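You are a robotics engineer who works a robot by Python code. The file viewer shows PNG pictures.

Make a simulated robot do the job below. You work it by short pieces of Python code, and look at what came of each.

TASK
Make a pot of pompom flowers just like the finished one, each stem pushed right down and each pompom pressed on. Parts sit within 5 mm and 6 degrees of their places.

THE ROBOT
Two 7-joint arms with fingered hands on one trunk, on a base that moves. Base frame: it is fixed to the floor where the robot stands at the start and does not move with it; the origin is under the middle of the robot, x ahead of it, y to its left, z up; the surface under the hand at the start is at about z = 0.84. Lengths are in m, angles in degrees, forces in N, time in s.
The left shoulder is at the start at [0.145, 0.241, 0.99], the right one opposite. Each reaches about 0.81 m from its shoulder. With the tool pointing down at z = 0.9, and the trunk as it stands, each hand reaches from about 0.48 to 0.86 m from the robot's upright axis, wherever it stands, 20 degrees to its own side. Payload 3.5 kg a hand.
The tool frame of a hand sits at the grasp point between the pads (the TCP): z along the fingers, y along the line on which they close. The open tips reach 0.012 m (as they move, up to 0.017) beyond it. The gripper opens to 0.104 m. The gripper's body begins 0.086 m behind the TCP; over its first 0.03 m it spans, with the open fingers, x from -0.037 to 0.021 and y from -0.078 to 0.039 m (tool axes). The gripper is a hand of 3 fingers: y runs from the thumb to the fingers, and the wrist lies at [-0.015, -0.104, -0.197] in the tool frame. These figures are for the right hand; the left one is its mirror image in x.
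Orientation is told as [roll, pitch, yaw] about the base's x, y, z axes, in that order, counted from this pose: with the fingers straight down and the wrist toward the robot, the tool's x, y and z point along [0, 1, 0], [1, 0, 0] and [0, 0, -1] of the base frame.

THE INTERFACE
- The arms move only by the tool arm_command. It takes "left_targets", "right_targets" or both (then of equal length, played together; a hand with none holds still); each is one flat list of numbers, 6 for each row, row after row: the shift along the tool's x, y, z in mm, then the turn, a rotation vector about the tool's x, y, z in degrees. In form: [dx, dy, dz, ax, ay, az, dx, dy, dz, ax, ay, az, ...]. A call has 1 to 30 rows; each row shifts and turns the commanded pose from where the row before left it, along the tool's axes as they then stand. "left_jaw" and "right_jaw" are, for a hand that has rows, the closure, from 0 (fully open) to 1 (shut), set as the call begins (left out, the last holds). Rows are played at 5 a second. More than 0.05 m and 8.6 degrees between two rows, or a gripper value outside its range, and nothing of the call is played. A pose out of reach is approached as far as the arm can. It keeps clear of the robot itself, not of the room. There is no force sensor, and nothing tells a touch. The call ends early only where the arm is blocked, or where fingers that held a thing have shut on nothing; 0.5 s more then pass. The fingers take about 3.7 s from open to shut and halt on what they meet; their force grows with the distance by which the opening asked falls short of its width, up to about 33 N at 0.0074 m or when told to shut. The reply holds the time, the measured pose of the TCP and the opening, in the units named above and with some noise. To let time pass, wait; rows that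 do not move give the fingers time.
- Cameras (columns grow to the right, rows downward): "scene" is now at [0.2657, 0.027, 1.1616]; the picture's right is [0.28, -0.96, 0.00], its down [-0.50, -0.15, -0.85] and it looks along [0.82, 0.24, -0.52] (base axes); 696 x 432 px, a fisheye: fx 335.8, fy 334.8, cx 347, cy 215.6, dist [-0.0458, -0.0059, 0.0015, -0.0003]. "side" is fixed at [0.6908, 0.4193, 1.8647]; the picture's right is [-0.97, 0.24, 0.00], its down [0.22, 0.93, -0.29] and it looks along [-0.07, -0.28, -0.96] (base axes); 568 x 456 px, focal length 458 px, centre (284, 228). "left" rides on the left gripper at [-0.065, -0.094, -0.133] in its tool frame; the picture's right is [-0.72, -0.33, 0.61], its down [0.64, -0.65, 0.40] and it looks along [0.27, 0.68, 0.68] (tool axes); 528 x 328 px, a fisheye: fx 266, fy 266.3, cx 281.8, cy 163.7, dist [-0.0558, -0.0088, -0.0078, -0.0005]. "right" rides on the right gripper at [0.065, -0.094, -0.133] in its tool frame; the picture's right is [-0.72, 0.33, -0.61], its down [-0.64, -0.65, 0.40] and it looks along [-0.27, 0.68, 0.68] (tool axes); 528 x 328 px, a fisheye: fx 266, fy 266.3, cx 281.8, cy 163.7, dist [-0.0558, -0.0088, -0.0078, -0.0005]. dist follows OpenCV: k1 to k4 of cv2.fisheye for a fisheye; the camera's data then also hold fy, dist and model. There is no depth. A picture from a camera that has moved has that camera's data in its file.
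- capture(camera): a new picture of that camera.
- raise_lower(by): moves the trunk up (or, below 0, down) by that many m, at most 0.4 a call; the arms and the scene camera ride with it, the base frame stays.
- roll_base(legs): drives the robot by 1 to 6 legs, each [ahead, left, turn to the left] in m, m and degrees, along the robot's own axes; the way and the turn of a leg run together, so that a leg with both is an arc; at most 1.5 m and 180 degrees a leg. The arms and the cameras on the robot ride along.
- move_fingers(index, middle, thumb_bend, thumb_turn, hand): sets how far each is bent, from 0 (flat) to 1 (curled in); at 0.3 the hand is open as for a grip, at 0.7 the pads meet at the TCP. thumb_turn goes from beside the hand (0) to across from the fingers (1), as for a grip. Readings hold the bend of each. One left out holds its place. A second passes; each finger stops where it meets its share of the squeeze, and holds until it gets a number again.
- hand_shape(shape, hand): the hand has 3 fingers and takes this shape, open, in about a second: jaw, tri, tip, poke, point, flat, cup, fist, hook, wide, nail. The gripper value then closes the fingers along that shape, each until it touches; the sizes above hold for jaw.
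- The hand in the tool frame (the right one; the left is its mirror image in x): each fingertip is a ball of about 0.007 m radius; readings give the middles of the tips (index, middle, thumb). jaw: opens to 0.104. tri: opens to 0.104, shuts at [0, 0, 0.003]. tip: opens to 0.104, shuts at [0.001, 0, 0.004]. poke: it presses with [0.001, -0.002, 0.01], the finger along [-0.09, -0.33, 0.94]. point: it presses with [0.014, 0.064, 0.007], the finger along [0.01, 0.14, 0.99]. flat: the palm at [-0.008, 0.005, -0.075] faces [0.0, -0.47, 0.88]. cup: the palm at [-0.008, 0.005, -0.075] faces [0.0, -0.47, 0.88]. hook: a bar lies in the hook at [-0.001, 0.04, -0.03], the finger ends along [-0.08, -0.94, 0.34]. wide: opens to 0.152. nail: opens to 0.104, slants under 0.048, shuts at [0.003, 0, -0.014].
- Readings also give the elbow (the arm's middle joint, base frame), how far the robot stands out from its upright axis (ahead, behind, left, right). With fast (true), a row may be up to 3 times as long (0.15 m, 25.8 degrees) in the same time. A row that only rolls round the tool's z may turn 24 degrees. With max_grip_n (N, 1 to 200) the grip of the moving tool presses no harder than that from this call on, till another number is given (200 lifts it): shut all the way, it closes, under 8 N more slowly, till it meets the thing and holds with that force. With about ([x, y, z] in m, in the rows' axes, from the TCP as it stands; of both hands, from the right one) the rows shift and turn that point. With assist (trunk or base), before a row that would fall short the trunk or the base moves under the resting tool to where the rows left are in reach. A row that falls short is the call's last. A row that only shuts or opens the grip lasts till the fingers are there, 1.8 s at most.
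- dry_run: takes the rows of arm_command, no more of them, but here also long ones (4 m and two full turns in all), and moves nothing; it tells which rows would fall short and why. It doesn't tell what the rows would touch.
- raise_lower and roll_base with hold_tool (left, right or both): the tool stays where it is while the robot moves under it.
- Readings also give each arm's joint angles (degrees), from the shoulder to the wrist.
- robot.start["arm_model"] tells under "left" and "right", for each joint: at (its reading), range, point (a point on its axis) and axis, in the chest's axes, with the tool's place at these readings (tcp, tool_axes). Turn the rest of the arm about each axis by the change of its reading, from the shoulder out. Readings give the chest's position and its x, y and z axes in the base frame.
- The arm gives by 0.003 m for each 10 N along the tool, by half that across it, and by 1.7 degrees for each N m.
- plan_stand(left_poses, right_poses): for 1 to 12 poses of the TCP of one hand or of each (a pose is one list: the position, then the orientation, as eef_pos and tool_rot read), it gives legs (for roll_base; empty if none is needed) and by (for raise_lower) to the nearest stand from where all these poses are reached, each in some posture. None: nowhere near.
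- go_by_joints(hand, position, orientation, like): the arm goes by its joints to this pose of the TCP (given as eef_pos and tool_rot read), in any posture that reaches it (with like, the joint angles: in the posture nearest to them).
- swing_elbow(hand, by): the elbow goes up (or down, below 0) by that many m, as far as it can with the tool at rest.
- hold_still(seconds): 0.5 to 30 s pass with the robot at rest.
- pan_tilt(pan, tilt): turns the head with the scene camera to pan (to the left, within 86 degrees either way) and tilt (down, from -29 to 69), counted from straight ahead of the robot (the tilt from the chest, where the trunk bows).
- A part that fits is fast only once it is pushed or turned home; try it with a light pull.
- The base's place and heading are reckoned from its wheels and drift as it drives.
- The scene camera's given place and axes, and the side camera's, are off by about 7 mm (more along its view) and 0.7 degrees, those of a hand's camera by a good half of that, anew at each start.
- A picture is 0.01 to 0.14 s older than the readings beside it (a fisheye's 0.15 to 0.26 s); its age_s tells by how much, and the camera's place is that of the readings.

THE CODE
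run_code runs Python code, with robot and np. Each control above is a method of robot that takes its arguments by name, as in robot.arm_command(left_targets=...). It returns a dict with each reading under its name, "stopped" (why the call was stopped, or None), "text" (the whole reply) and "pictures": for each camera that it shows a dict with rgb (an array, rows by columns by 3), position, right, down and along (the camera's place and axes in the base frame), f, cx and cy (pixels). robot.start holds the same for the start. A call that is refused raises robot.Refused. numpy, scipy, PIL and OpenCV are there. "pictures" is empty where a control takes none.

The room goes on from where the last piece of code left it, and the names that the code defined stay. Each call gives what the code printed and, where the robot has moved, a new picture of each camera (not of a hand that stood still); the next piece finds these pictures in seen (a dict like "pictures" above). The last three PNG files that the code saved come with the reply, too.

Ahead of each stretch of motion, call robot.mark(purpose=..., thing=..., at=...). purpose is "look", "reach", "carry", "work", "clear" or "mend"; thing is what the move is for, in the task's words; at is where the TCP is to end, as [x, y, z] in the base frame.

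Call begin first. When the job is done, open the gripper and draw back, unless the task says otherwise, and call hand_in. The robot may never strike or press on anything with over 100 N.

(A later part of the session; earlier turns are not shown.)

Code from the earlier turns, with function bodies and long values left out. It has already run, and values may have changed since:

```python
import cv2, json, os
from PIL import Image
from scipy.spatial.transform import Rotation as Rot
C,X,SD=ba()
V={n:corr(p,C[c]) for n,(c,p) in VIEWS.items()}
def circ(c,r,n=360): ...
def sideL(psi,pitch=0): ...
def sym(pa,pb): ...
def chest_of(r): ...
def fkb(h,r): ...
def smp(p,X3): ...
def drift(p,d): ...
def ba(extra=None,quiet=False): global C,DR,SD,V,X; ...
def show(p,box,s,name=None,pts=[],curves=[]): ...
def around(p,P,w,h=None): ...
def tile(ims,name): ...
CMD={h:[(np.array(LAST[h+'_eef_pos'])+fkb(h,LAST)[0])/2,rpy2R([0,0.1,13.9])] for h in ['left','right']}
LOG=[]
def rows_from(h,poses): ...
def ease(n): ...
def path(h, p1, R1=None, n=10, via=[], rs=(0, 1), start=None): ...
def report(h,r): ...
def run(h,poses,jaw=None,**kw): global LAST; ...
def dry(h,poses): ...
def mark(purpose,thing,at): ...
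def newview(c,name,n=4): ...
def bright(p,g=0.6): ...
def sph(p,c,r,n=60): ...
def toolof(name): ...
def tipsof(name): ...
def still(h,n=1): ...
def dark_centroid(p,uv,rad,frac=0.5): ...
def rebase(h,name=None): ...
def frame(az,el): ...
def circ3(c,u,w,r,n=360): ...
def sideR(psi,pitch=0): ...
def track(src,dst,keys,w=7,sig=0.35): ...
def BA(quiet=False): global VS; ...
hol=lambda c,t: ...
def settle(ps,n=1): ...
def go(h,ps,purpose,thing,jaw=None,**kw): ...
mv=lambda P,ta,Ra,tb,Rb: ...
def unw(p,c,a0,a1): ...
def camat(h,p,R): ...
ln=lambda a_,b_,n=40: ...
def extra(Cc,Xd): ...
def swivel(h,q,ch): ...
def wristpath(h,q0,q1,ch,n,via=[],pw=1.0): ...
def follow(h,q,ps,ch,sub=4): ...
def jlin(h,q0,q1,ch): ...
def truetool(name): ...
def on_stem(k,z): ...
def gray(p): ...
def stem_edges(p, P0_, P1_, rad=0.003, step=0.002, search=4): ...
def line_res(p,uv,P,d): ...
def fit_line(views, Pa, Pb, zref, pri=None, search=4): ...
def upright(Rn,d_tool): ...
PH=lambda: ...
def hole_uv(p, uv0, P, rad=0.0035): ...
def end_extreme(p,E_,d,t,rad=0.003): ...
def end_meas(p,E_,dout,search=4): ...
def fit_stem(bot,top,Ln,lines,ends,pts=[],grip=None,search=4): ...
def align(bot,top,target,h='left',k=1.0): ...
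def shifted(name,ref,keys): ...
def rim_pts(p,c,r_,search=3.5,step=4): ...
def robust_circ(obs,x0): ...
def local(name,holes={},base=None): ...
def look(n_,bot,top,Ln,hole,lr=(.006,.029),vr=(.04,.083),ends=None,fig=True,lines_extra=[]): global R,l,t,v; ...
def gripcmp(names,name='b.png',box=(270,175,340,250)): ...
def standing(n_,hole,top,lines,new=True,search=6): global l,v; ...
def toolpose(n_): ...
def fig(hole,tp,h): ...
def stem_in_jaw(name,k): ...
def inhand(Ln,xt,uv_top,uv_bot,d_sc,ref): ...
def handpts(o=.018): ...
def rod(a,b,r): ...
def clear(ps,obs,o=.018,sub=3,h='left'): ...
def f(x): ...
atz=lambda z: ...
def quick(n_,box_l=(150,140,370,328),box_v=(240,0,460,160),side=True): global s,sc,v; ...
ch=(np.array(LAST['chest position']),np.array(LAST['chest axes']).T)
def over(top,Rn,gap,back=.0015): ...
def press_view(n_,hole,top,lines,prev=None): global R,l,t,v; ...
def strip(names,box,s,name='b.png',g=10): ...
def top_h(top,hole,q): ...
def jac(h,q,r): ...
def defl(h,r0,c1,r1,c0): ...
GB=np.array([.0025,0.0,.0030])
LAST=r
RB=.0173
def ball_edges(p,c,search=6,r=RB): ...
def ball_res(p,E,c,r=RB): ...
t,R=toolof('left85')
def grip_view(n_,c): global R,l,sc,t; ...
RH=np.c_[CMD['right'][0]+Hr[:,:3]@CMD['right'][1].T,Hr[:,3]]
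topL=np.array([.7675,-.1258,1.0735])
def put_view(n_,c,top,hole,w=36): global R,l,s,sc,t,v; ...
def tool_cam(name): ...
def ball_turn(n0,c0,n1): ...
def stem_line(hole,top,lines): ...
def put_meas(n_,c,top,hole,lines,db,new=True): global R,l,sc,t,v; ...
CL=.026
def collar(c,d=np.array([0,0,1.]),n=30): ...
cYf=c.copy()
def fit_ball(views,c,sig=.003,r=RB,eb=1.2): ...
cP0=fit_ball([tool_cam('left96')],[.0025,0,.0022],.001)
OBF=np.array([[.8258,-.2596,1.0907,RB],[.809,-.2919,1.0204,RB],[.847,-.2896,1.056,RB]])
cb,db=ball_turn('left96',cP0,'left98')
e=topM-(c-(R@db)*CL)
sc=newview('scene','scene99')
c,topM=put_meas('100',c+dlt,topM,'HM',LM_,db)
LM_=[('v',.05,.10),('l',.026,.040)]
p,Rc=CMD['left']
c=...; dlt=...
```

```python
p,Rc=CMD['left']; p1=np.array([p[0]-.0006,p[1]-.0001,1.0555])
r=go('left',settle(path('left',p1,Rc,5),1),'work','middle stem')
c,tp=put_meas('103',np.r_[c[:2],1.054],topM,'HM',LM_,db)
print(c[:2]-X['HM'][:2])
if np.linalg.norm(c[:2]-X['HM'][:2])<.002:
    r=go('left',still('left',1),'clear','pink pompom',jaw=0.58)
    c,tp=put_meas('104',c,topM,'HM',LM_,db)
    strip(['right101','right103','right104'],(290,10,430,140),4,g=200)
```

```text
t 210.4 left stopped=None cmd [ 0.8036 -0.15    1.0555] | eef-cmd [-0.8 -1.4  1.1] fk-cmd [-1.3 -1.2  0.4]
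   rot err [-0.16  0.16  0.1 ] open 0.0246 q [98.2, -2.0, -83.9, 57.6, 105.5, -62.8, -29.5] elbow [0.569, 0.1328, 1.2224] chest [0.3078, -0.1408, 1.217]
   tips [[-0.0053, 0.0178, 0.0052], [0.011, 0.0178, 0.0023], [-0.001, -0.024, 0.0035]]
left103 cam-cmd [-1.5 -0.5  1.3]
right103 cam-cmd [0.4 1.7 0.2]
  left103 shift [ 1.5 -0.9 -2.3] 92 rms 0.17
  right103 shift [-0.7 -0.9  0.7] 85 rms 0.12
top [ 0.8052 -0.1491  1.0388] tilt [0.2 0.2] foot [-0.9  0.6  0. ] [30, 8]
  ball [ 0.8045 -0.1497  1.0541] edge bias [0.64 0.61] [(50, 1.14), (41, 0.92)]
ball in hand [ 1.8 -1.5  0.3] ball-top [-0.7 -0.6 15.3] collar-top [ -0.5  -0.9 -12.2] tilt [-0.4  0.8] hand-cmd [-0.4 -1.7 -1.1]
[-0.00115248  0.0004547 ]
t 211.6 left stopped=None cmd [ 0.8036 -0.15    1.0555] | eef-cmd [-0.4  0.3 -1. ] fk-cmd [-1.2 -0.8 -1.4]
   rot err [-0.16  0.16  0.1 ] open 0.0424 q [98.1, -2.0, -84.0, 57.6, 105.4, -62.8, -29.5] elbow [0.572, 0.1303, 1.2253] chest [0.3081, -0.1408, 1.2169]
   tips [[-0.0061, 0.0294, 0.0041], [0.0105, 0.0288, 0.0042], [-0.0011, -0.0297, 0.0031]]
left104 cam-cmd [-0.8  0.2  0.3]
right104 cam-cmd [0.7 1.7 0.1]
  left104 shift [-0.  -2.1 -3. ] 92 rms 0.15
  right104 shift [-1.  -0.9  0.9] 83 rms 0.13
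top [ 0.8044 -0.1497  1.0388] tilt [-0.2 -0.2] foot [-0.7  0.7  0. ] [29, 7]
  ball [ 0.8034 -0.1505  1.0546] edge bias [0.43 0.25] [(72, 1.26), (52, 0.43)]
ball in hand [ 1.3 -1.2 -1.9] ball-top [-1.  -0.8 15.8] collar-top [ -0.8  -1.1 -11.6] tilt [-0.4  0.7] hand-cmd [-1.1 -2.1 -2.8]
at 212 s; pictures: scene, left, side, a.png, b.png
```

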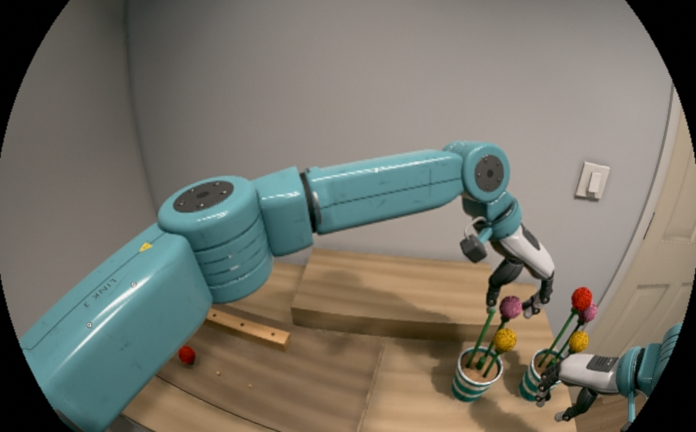

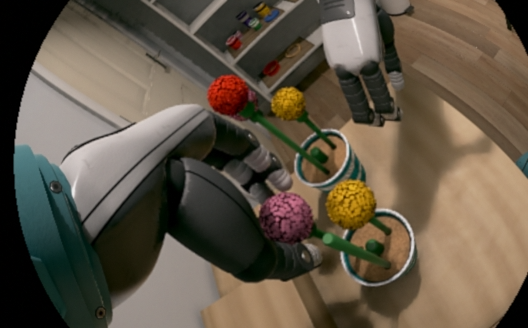

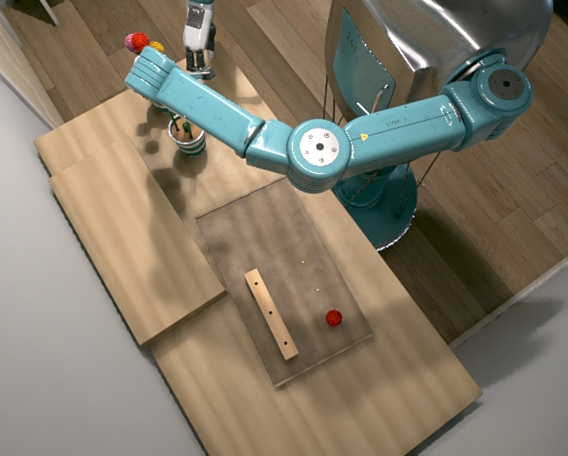

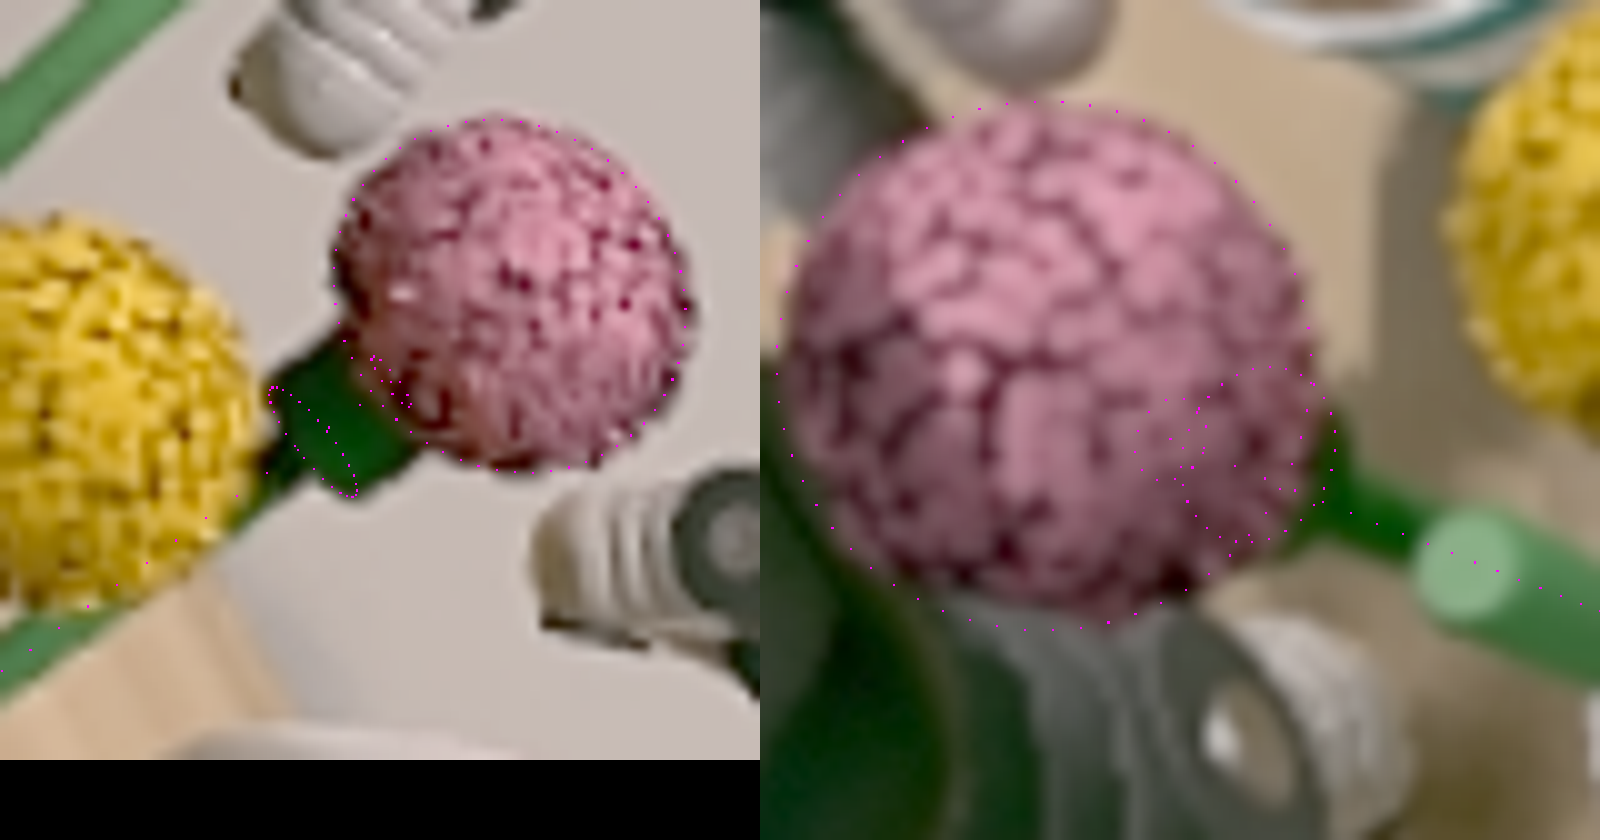

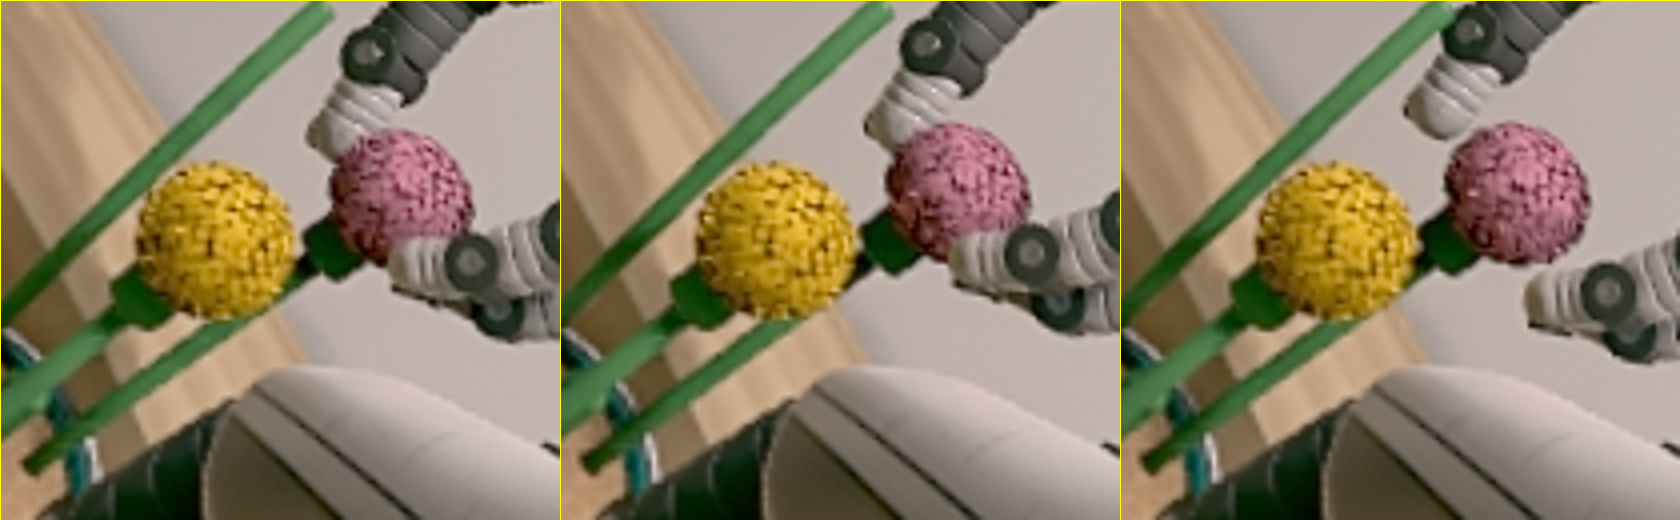

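```python
cPf=c.copy()
topL=standing('104','HL',topL,[('v',.005,.05),('v',.09,.13),('l',.05,.14)],new=False)
p,Rc=CMD['left']; RR=sideL(-95,90); cR=fit_ball([V['left85'],V['side83'],V['scene83']],X['red'],.001); cR[2]=.8752; gR=cR-RR@GB
ps=settle(path('left',gR,RR,28,via=[p+[0,0,.10],p+[0,0,.13],[.76,.05,1.13],[.63,.30,1.04],gR+[0,.003,.12],gR+[0,0,.09]],rs=(.15,.85)),1)
print(np.array([a for a,b in ps]).round(3)); print(clear(ps,rod(X['HL'],topL,.003),o=.029)[:14],clear(ps,np.r_[cPf,RB][None],o=.029)[:8],clear(ps,np.r_[cR,RB][None],o=.029)[-8:])
print(follow('left',np.array(LAST['left_joint angles']),ps[2::3],ch).round(0)); dry('left',ps)
```

```text
left104 shift [-0.  -2.1 -3. ] 92 rms 0.15
  right104 shift [-1.  -0.9  0.9] 83 rms 0.13
top [ 0.7677 -0.1231  1.0753] length over plug 157.4 tilt [-3.8  0.3] foot [-1.   0.7  0. ] [-1.8  2.6] [25, 26, 5]
  ball [0.5609 0.3425 0.8746] edge bias [ 0.61 -0.27 -0.12] [(53, 0.54), (72, 0.23), (72, 0.49)]
[[ 0.804 -0.15   1.064]
 [ 0.804 -0.15   1.075]
 [ 0.803 -0.149  1.09 ]
 [ 0.802 -0.145  1.108]
 [ 0.799 -0.134  1.125]
 [ 0.793 -0.113  1.135]
 [ 0.785 -0.088  1.138]
 [ 0.775 -0.061  1.137]
 [ 0.764 -0.032  1.133]
 [ 0.752 -0.001  1.126]
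 [ 0.739  0.03   1.118]
 [ 0.726  0.062  1.109]
 [ 0.711  0.093  1.099]
 [ 0.696  0.125  1.088]
 [ 0.681  0.156  1.076]
 [ 0.665  0.187  1.064]
 [ 0.648  0.216  1.051]
 [ 0.632  0.243  1.037]
 [ 0.617  0.269  1.023]
 [ 0.602  0.291  1.007]
 [ 0.588  0.311  0.99 ]
 [ 0.576  0.325  0.972]
 [ 0.567  0.335  0.951]
 [ 0.563  0.339  0.931]
 [ 0.561  0.34   0.913]
 [ 0.561  0.34   0.898]
 [ 0.561  0.34   0.886]
 [ 0.561  0.34   0.878]
 [ 0.561  0.34   0.878]]
[ 12  13  16  21  34  49  52  52  61  78 103 132 164 196] [ 4  5 11 21 33 45 55 66] [71 52 35 20 10  5  4  4]
[[ 101.   -2.  -82.   56.  107.  -66.  -30.    0.   57.   13.  124.]
 [ 105.    4.  -80.   61.  110.  -71.  -28.    0.   56.   16.  127.]
 [ 106.   22.  -82.   83.  106.  -67.  -15.    0.   53.   25.  127.]
 [ 105.   42.  -84.  102.  100.  -63.   -1.    0.   46.   33.  126.]
 [ 104.   62.  -87.  115.   93.  -60.    7.    0.   37.   38.  124.]
 [ 100.   80.  -90.  122.   86.  -56.   11.    0.   28.   40.  122.]
 [  95.   92.  -94.  124.   79.  -49.   14.    0.   21.   39.  121.]
 [  89.   96. -101.  120.   74.  -37.   11.    0.   19.   39.  121.]
 [  86.   93. -106.  117.   67.  -29.   15.    0.   21.   39.  121.]]
every row is in reach
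left fingertips at the last pose, as now bent (base frame): [[0.59, 0.331, 0.874], [0.591, 0.348, 0.874], [0.531, 0.341, 0.875]]
at 212 s; pictures: scene, side
```

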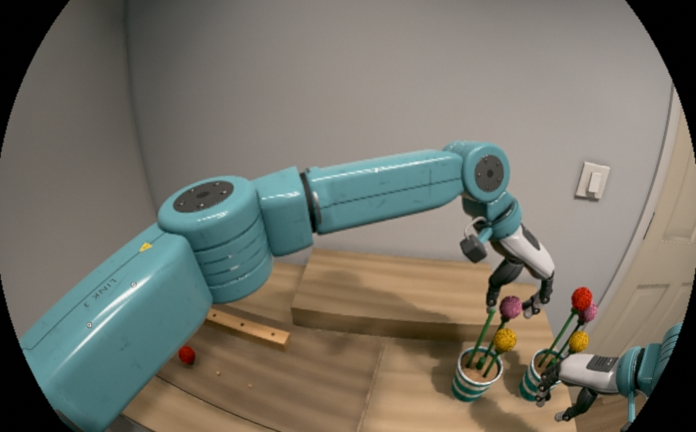

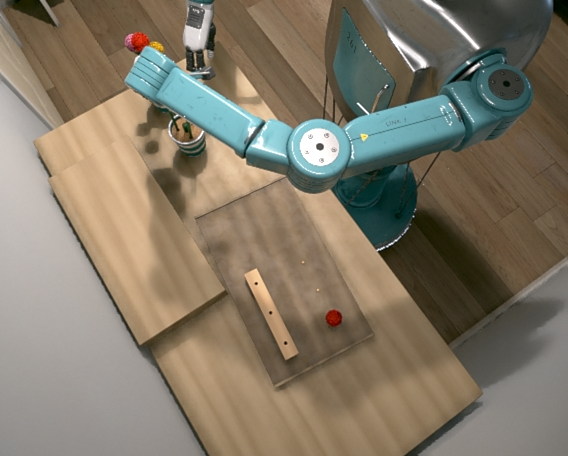

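```python
r=go('left',ps,'reach','red pompom',jaw=0.56)
c=grip_view('105',cR); cR0=fit_ball([tool_cam('left105')],[.0025,0,.0025],.001)
newview('right','right105'); strip(['right104','right105'],(240,0,420,165),4,g=200)
```

```text
t 217.6 left stopped=None cmd [0.5607 0.34   0.8782] | eef-cmd [-0.2 -0.6 -1.2] fk-cmd [-0.9  0.2  0.7]
   rot err [-0.21 -0.08 -0.1 ] open 0.0448 q [80.4, 92.2, -103.0, 116.3, 66.2, -27.2, 15.8] elbow [0.2111, 0.3945, 1.2016] chest [0.3085, -0.1403, 1.219]
   tips [[-0.0071, 0.0294, 0.0036], [0.011, 0.0302, 0.0043], [0.0002, -0.0312, 0.0028]]
left105 cam-cmd [-1.5  1.9 -1.3]
  ball [0.5605 0.3432 0.8733] edge bias [0.25 0.22] [(72, 0.99), (72, 0.49)]
[array([2.3, 0.7, 3.5]), array([ 3.8, -0.3,  3.7]), array([3.1, 0.4, 5.6])]
  ball [0.002  0.0001 0.0027] edge bias [0.15] [(72, 0.96)]
right105 cam-cmd [0.7 1.7 0.1]
at 218 s; pictures: scene, left, side, a.png, b.png
```

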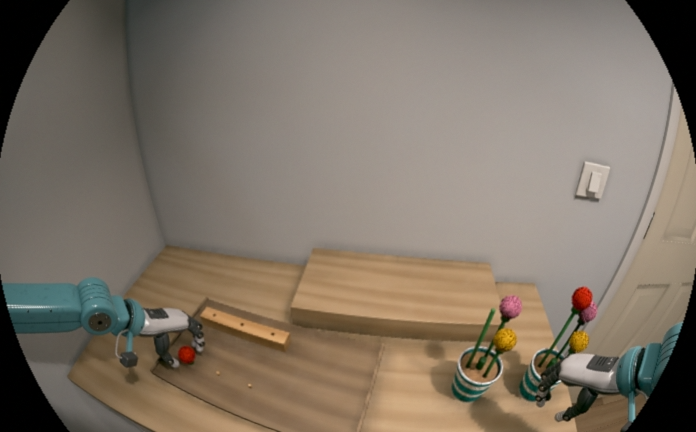

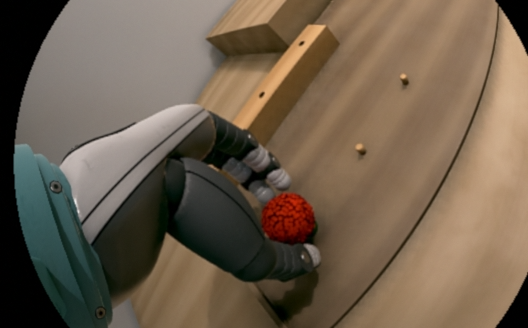

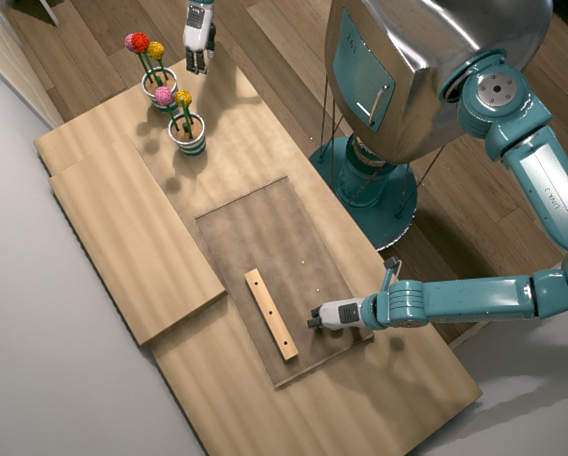

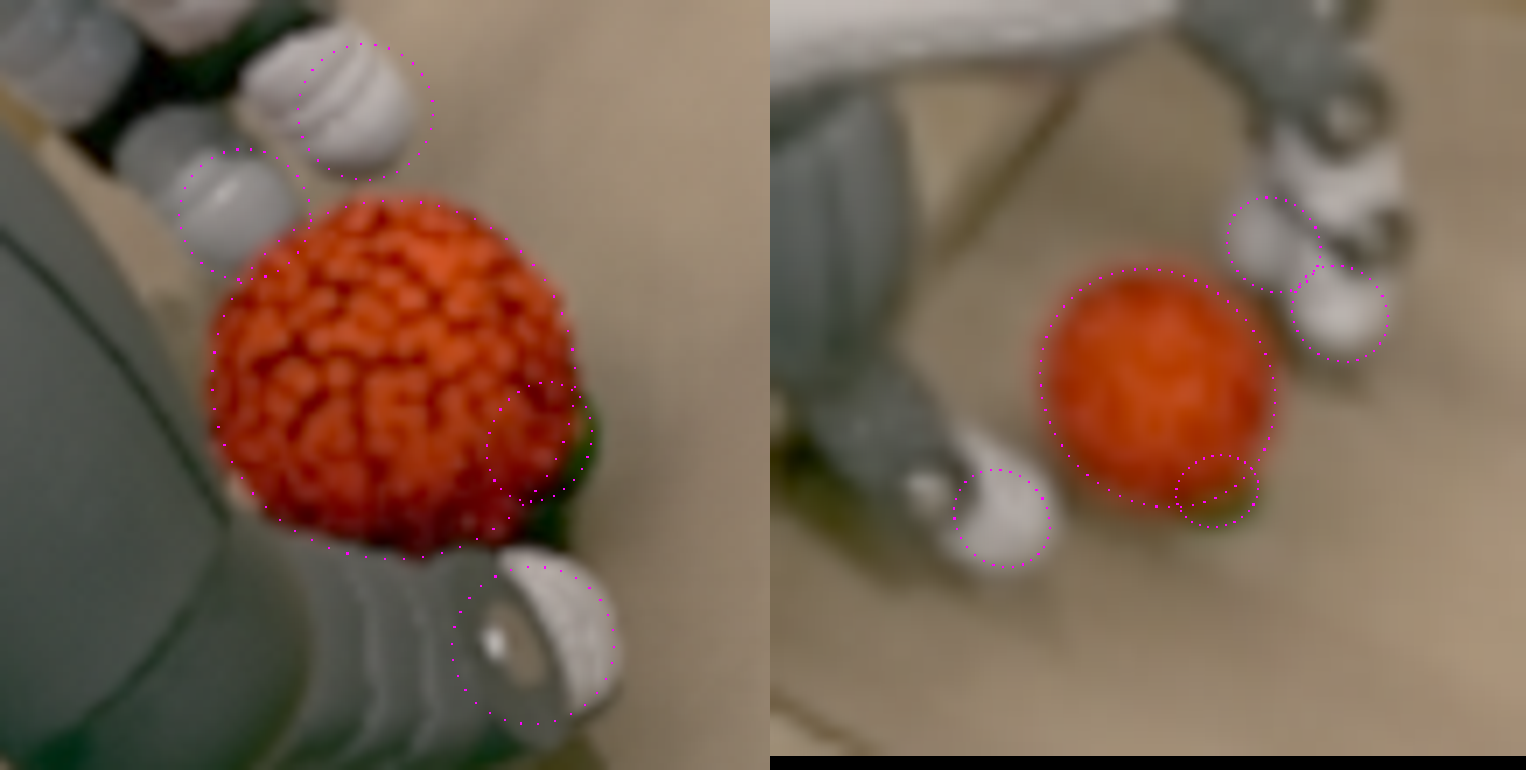

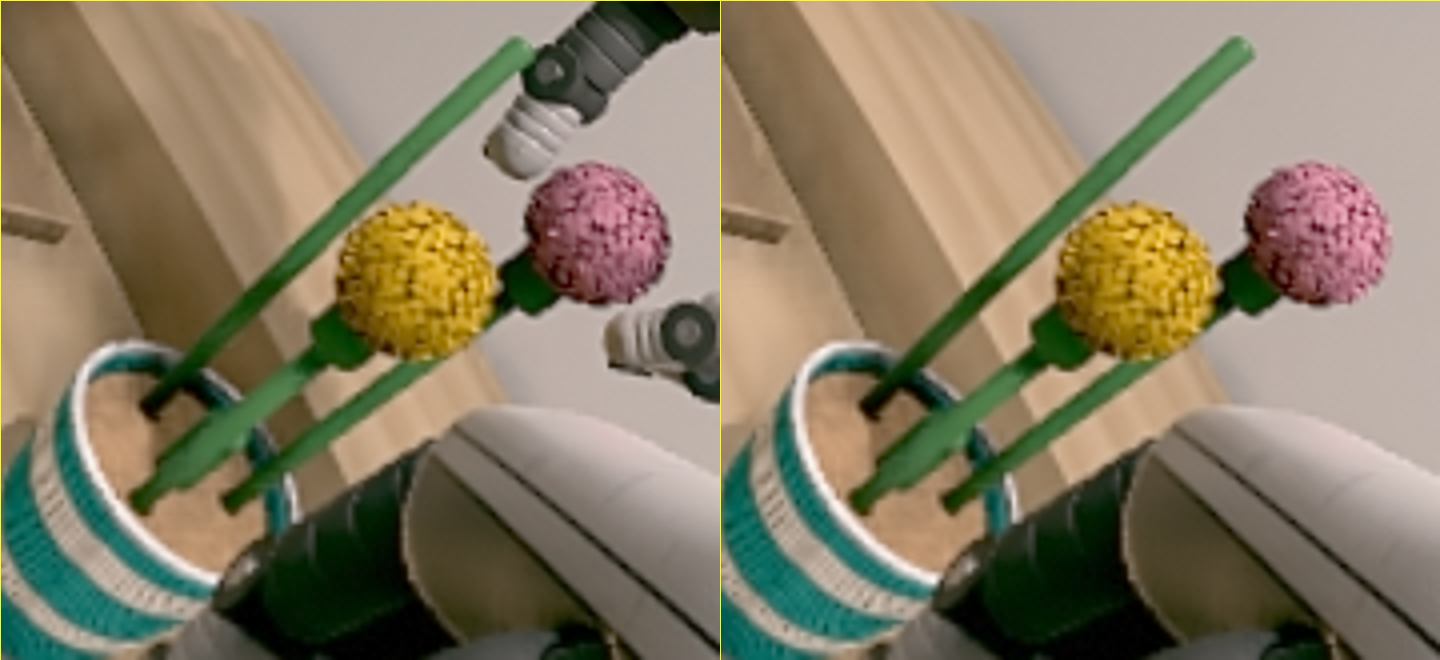

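```python
r=go('left',still('left',2),'reach','red pompom',jaw=1.0,max_grip_n=5)
c=grip_view('106',cR); cb,db=ball_turn('left105',cR0,'left106')
l,v=local('left104'),local('right105'); topL=stem_line('HL',[.7677,-.1235,1.0737],[('v',.004,.05),('v',.09,.13),('l',.02,.14)])
p,Rc=CMD['left']; RPL=Rot.from_euler('y',-1.5,degrees=True).as_matrix()@sideL(-163,90)
dL=(topL-X['HL'])/np.linalg.norm(topL-X['HL'])
p1=topL+[0,0,.0055]-RPL@(cb+[-.0006,-.0006,-.0017]-db*CL)-[-.0005,-.0016,-.001]
ps=settle(path('left',p1,RPL,25,via=[p+[0,0,.08],p+[0,0,.13],[.66,.22,1.09],[.765,.0,1.16],p1+[0,.008,.05],p1+[0,0,.035]],rs=(.1,.8)),1)
OBL=np.array([np.r_[cYf,RB],np.r_[cPf,RB]]); ext=ps+[(p1+[.012,0,-.02],RPL)]
print(np.array([a for a,b in ps]).round(3)); print(clear(ext,OBL,o=.029)[-10:],clear(ext,OBF,o=.029)[-10:],clear(ext,RH,o=.021)[-10:])
print(follow('left',np.array(LAST['left_joint angles']),ps[2::3],ch).round(0)); dry('left',ext)
```

```text
t 218.9 left stopped=None cmd [0.5607 0.34   0.8782] | eef-cmd [-0.2 -0.7 -0.9] fk-cmd [-1.  -0.6  0.8]
   rot err [-0.21 -0.08 -0.1 ] open 0.0285 q [80.4, 92.2, -103.0, 116.4, 66.2, -27.2, 15.9] elbow [0.2111, 0.3945, 1.2016] chest [0.3084, -0.1403, 1.219]
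   tips [[-0.0059, 0.0198, 0.0042], [0.0113, 0.0219, 0.0039], [-0.0002, -0.0219, 0.0031]]
left106 cam-cmd [-1.5  1.8 -1.1]
  ball [0.5603 0.3431 0.8753] edge bias [-0.   -0.35] [(53, 1.02), (72, 0.71)]
[array([2.3, 0.4, 1.8]), array([ 3.8, -0.6,  2. ]), array([3.8, 0.2, 3.8])]
  ball [0.002  0.0001 0.0027] edge bias [0.15] [(72, 0.96)]
  ball [0.0026 0.0007 0.0021] edge bias [0.12] [(53, 0.95)]
  turn (tool) [-1.2  0.2  0.7  0.1  0.1 -0.4] fit 0.58 centre [2.7 0.7 1.6] collar [ 2.8  1.3 29.1]
  left104 shift [-0.  -2.1 -3. ] 92 rms 0.15
  right105 shift [-0.6 -0.7  0.6] 79 rms 0.23
top [ 0.7679 -0.123   1.0737] tilt [-3.8  0.4] foot [-1.   0.4  0. ] [30, 26, 10]
[[ 0.561  0.34   0.887]
 [ 0.561  0.34   0.899]
 [ 0.562  0.339  0.914]
 [ 0.564  0.335  0.933]
 [ 0.569  0.328  0.954]
 [ 0.578  0.316  0.975]
 [ 0.589  0.299  0.995]
 [ 0.602  0.278  1.014]
 [ 0.616  0.255  1.031]
 [ 0.631  0.228  1.048]
 [ 0.647  0.2    1.063]
 [ 0.662  0.17   1.077]
 [ 0.677  0.139  1.09 ]
 [ 0.691  0.108  1.102]
 [ 0.705  0.077  1.112]
 [ 0.718  0.046  1.121]
 [ 0.729  0.016  1.128]
 [ 0.739 -0.013  1.134]
 [ 0.748 -0.04   1.138]
 [ 0.755 -0.064  1.14 ]
 [ 0.76  -0.086  1.139]
 [ 0.764 -0.105  1.135]
 [ 0.765 -0.117  1.126]
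 [ 0.765 -0.121  1.114]
 [ 0.765 -0.121  1.106]
 [ 0.765 -0.121  1.106]]
[118  98  81  68  57  45  34  26  26   4] [210 183 159 137 118 104  97  95  95  87] [206 184 164 147 130 116 107 102 102  97]
[[ 84.  95. -99. 119.  72. -34.  13.   0.  20.  39. 121.]
 [ 89.  94. -92. 122.  82. -45.   5.   0.  20.  39. 121.]
 [ 95.  83. -86. 121.  91. -55.  -1.   0.  26.  40. 122.]
 [100.  66. -82. 115.  98. -62.  -6.   0.  35.  39. 123.]
 [103.  46. -80. 103. 105. -66. -14.   0.  45.  34. 124.]
 [104.  27. -79.  87. 110. -70. -26.   0.  52.  27. 126.]
 [106.  14. -80.  77. 109. -69. -23.   0.  55.  21. 127.]
 [104.   8. -82.  74. 106. -65. -22.   0.  56.  18. 126.]]
every row is in reach
left fingertips at the last pose, as now bent (base frame): [[0.778, -0.142, 1.082], [0.794, -0.138, 1.082], [0.771, -0.101, 1.083]]
at 219 s; pictures: scene, left, side, a.png
```

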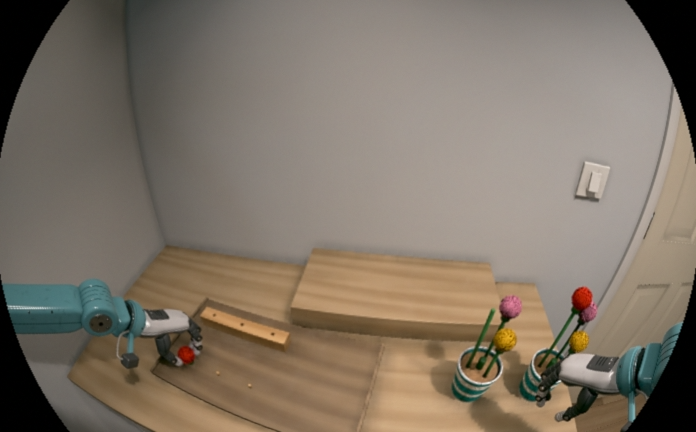

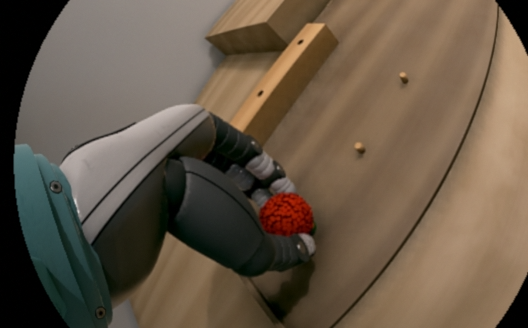

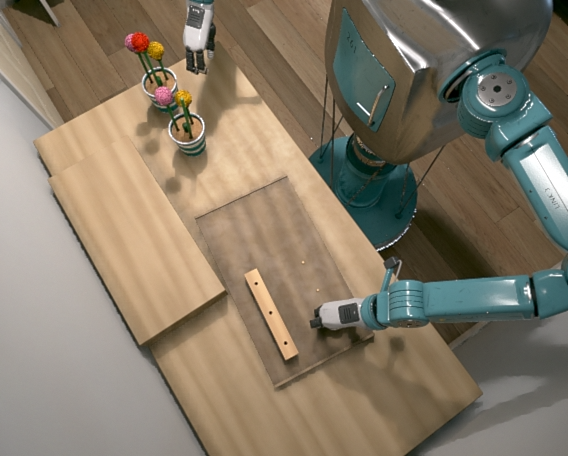

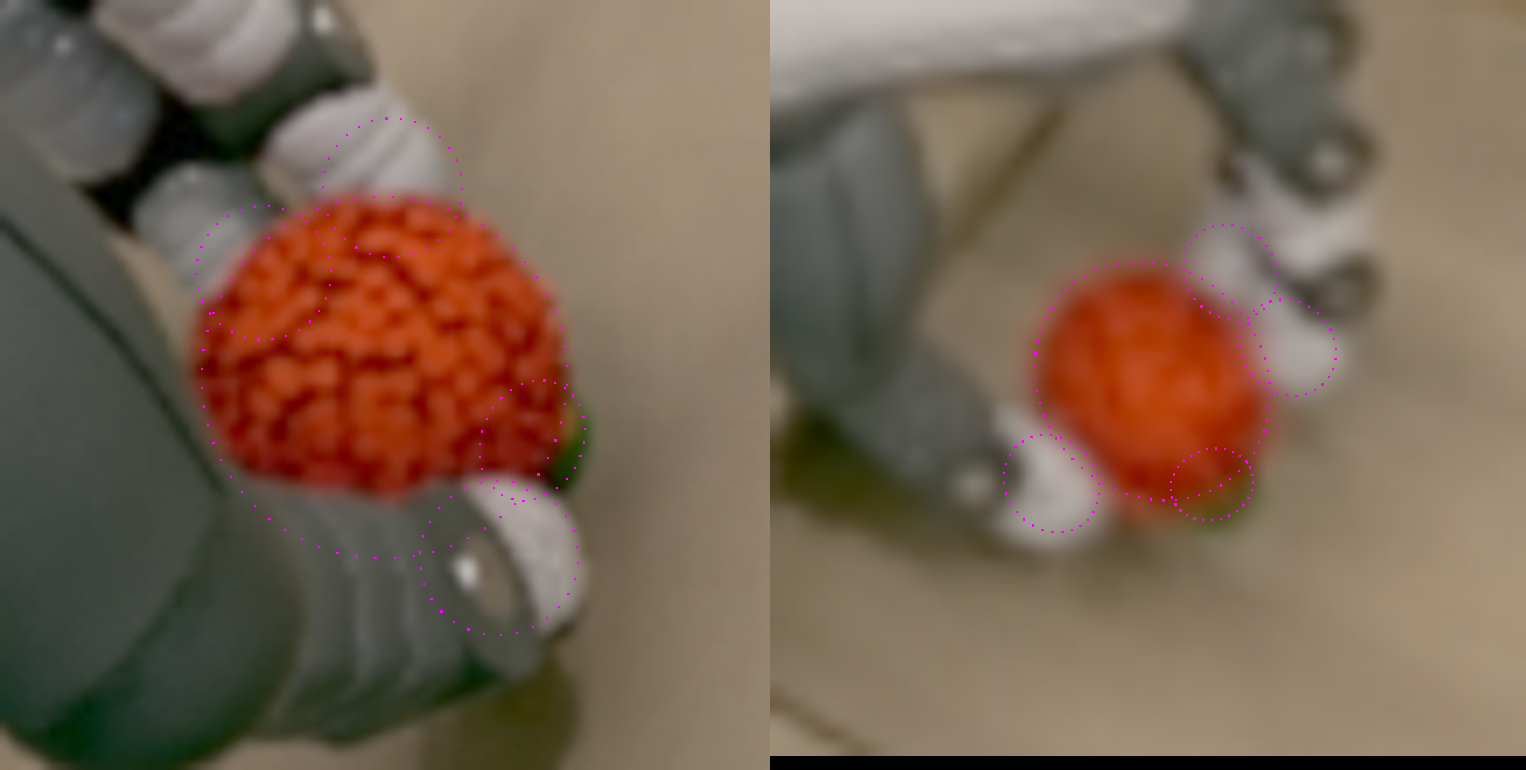

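```python
RPL0=sideL(-175,90); RPL=Rot.from_euler('y',-1.5,degrees=True).as_matrix()@RPL0
p1=topL+[0,0,.0058]-RPL@(cb+[-.0006,-.0006,-.0017]-db*CL)-[-.0005,-.0016,-.001]
ps=settle(path('left',p1,RPL,25,via=[p+[0,0,.08],p+[0,0,.13],[.66,.22,1.09],[.765,.0,1.16],p1+[0,.008,.05],p1+[0,0,.035]],rs=(.1,.8)),1)
print(clear([(p1+[.012,0,-.017],RPL0)],OBL,o=.029,sub=1))
r=go('left',ps,'carry','red pompom')
newview('left','left107'); newview('right','right107'); cb,db=ball_turn('left105',cR0,'left107')
tile([Image.fromarray(V['left107']['rgb']).resize((924,574),Image.BICUBIC),Image.fromarray(V['right107']['rgb']).resize((924,574),Image.BICUBIC)],'b.png')
def put_meas2(n_,top,lines,new=True,cbt=None):
    global l,v,t,R,sc
    if new: newview('left','left'+n_); newview('right','right'+n_)
    sc=newview('scene','scene'+n_)
    l,v=local('left'+n_),local('right'+n_); t,R=toolof('left'+n_); t=t+l['position']-V['left'+n_]['position']
    top=stem_line('HL',top,lines); c=fit_ball([l],t+R@(cb+[-.0006,-.0006,-.0017]),.0006); d=R@db
    print('ball in hand',((c-t)@R*1e3).round(1),'ball-top',((c-top)*1e3).round(1),'collar-top',((c-d*CL-top)*1e3).round(1),'tilt',np.degrees(d[:2]).round(1),'hand-cmd',((t-CMD['left'][0])*1e3).round(1))
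    tile([show(bright(q_,.6),around(q_,c-[0,0,z_],w_),s_,curves=[sph(q_,c,RB,60),collar(c,d),ln(X['HL'],top,50),circ(top,.003,12)]) for q_,w_,s_,z_ in [(v,20,16,.027),(l,42,8,.016),(sc,22,12,.025)]],'a.png'); return c,top
LL_=[('v',.004,.05),('v',.09,.13),('l',.02,.14)]
c,topL=put_meas2('107',topL,LL_,new=False)
```

```text
[8]
t 224.4 left stopped=None cmd [ 0.7655 -0.1209  1.1064] | eef-cmd [ 1.1 -0.5 -0.2] fk-cmd [-0.6 -0.5  1.3]
   rot err [-0.08  0.09  0.  ] open 0.0286 q [104.4, 5.3, -84.2, 66.5, 116.4, -68.6, -40.0] elbow [0.5609, 0.1683, 1.2575] chest [0.3084, -0.1403, 1.2189]
   tips [[-0.0059, 0.0198, 0.0042], [0.0109, 0.0197, 0.0039], [-0.0002, -0.0219, 0.0031]]
left107 cam-cmd [0.9 0.7 1. ]
right107 cam-cmd [0.7 1.7 0.1]
  ball [0.002  0.0001 0.0027] edge bias [0.15] [(72, 0.96)]
  ball [0.0022 0.0011 0.0021] edge bias [0.01] [(53, 0.89)]
  turn (tool) [ 0.3 -1.7  1.8  0.1 -0.2 -0. ] fit 1.00 centre [2.2 1.  2.1] collar [ 1.4  0.8 29.6]
  left107 shift [-1.3 -2.3 -4.1] 105 rms 0.18
  right107 shift [-0.9 -1.   0.8] 78 rms 0.17
top [ 0.7662 -0.125   1.0737] tilt [-4.3 -0.2] foot [-1.5 -0.1  0. ] [30, 26, 5]
  ball [ 0.7662 -0.1226  1.1025] edge bias [-0.29] [(52, 0.91)]
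ball in hand [1.5 0.2 0.6] ball-top [ 0.1  2.5 28.8] collar-top [-0.1  2.6  2.8] tilt [ 0.4 -0.2] hand-cmd [-0.8 -1.6 -3.3]
at 224 s; pictures: scene, left, side, b.png, a.png
```

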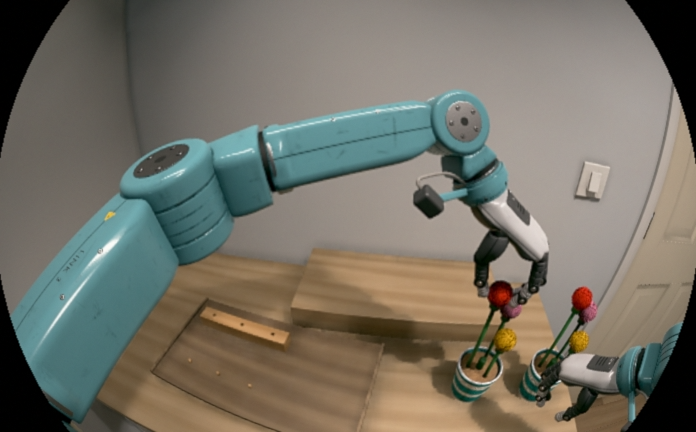

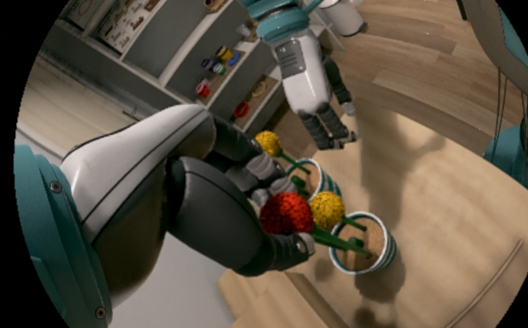

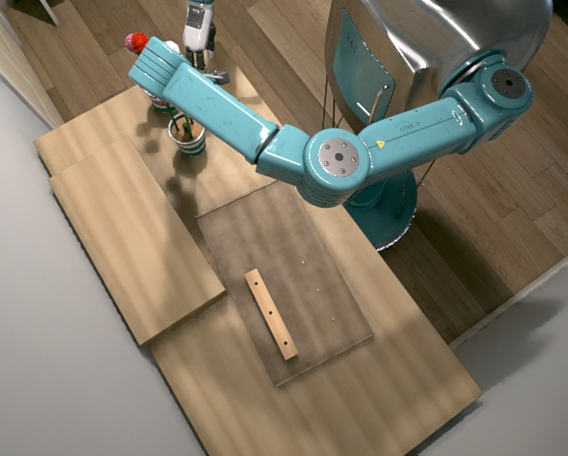

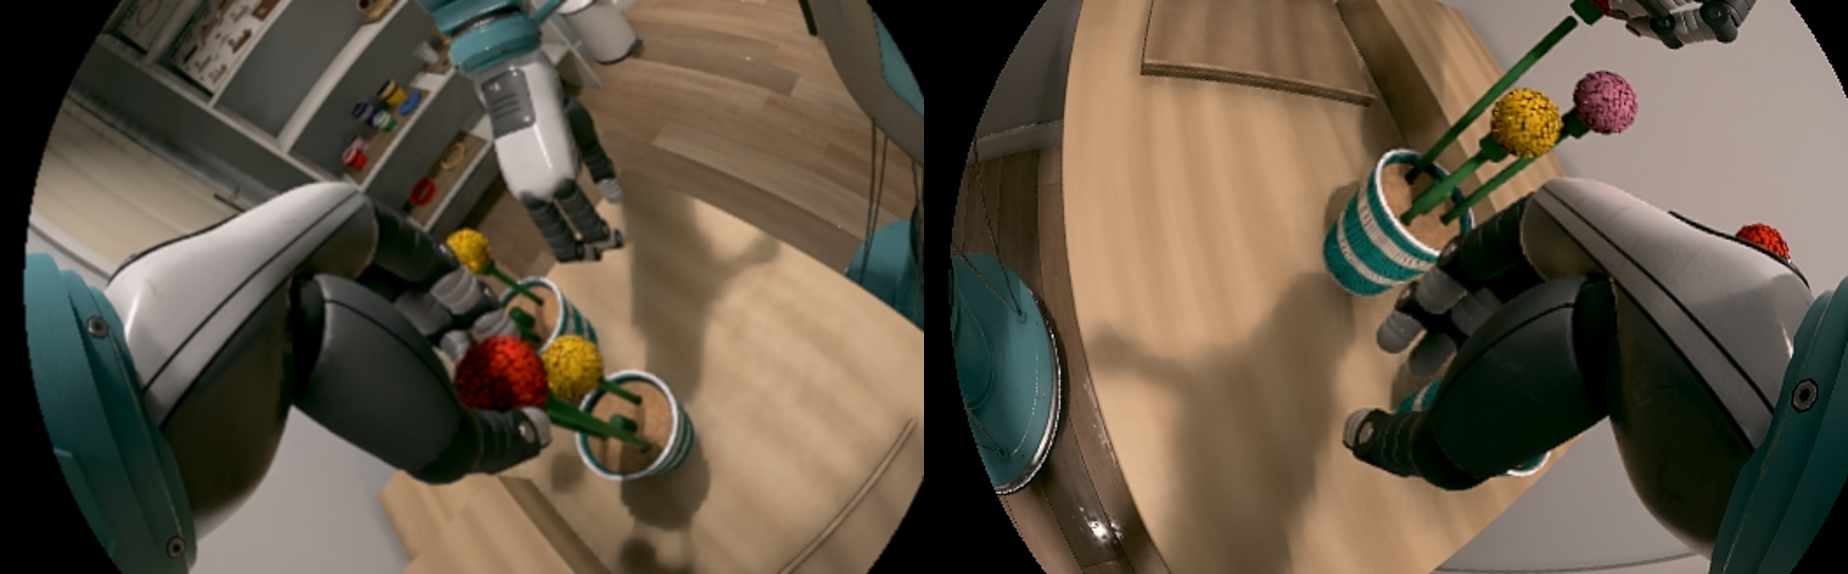

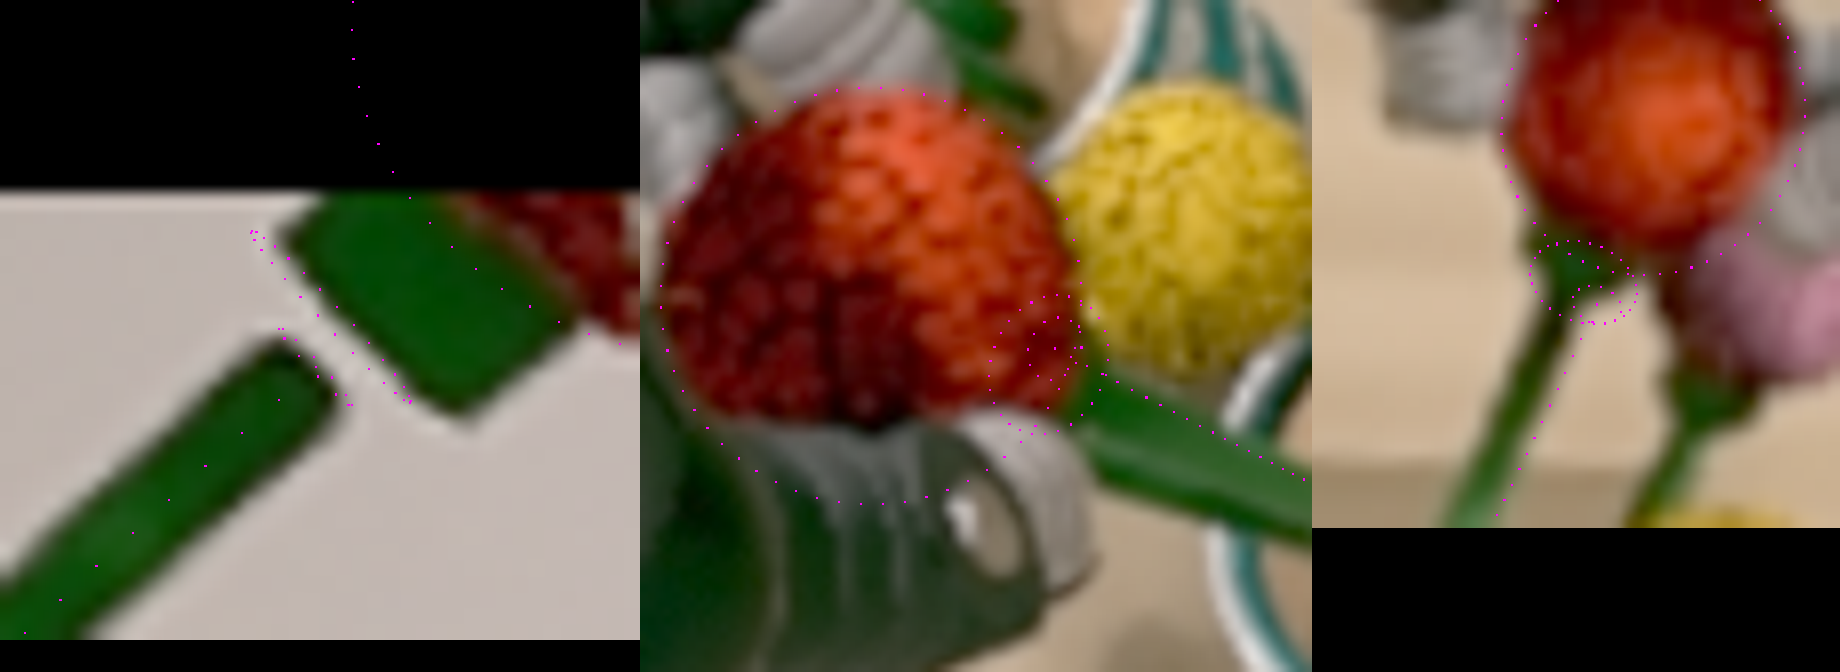

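```python
tA=np.array([.7679,-.1230,1.0737]); bA=X['HL']+[-.001,.0004,0]
im=l['rgb'].astype(float); g=np.clip((im/130.)**.6*255,0,255).astype(np.uint8)
tile([show(dict(l,rgb=g),(300,210,376,265),12),show(dict(l,rgb=g),(300,210,376,265),12,curves=[ln(bA,tA,60),collar(c+[0,0,.0015]),circ(tA,.003,12),ln(X['HM']+[-.0007,.0007,0],[.8046,-.1497,1.0388],40)])],'a.png')
for k in ['left98','left99','left102','left104']:
    q_=local(k); cv=circ(tA,.003,20)
    show(bright(q_,.7),around(q_,tA,14),16,k+'.png',curves=[cv])
tile([Image.open(k+'.png') for k in ['left98','left99','left102','left104']],'b.png')
for k in ['left98','left99','left102','left104']: os.remove(k+'.png')
```

```text
left98 shift [ 1.  -0.3  0.9] 86 rms 0.13
  left99 shift [-0.6 -2.8 -2.1] 91 rms 0.09
  left102 shift [-0.3 -1.7 -1.8] 90 rms 0.14
  left104 shift [-0.  -2.1 -3. ] 92 rms 0.15
at 224 s; pictures: a.png, b.png
```

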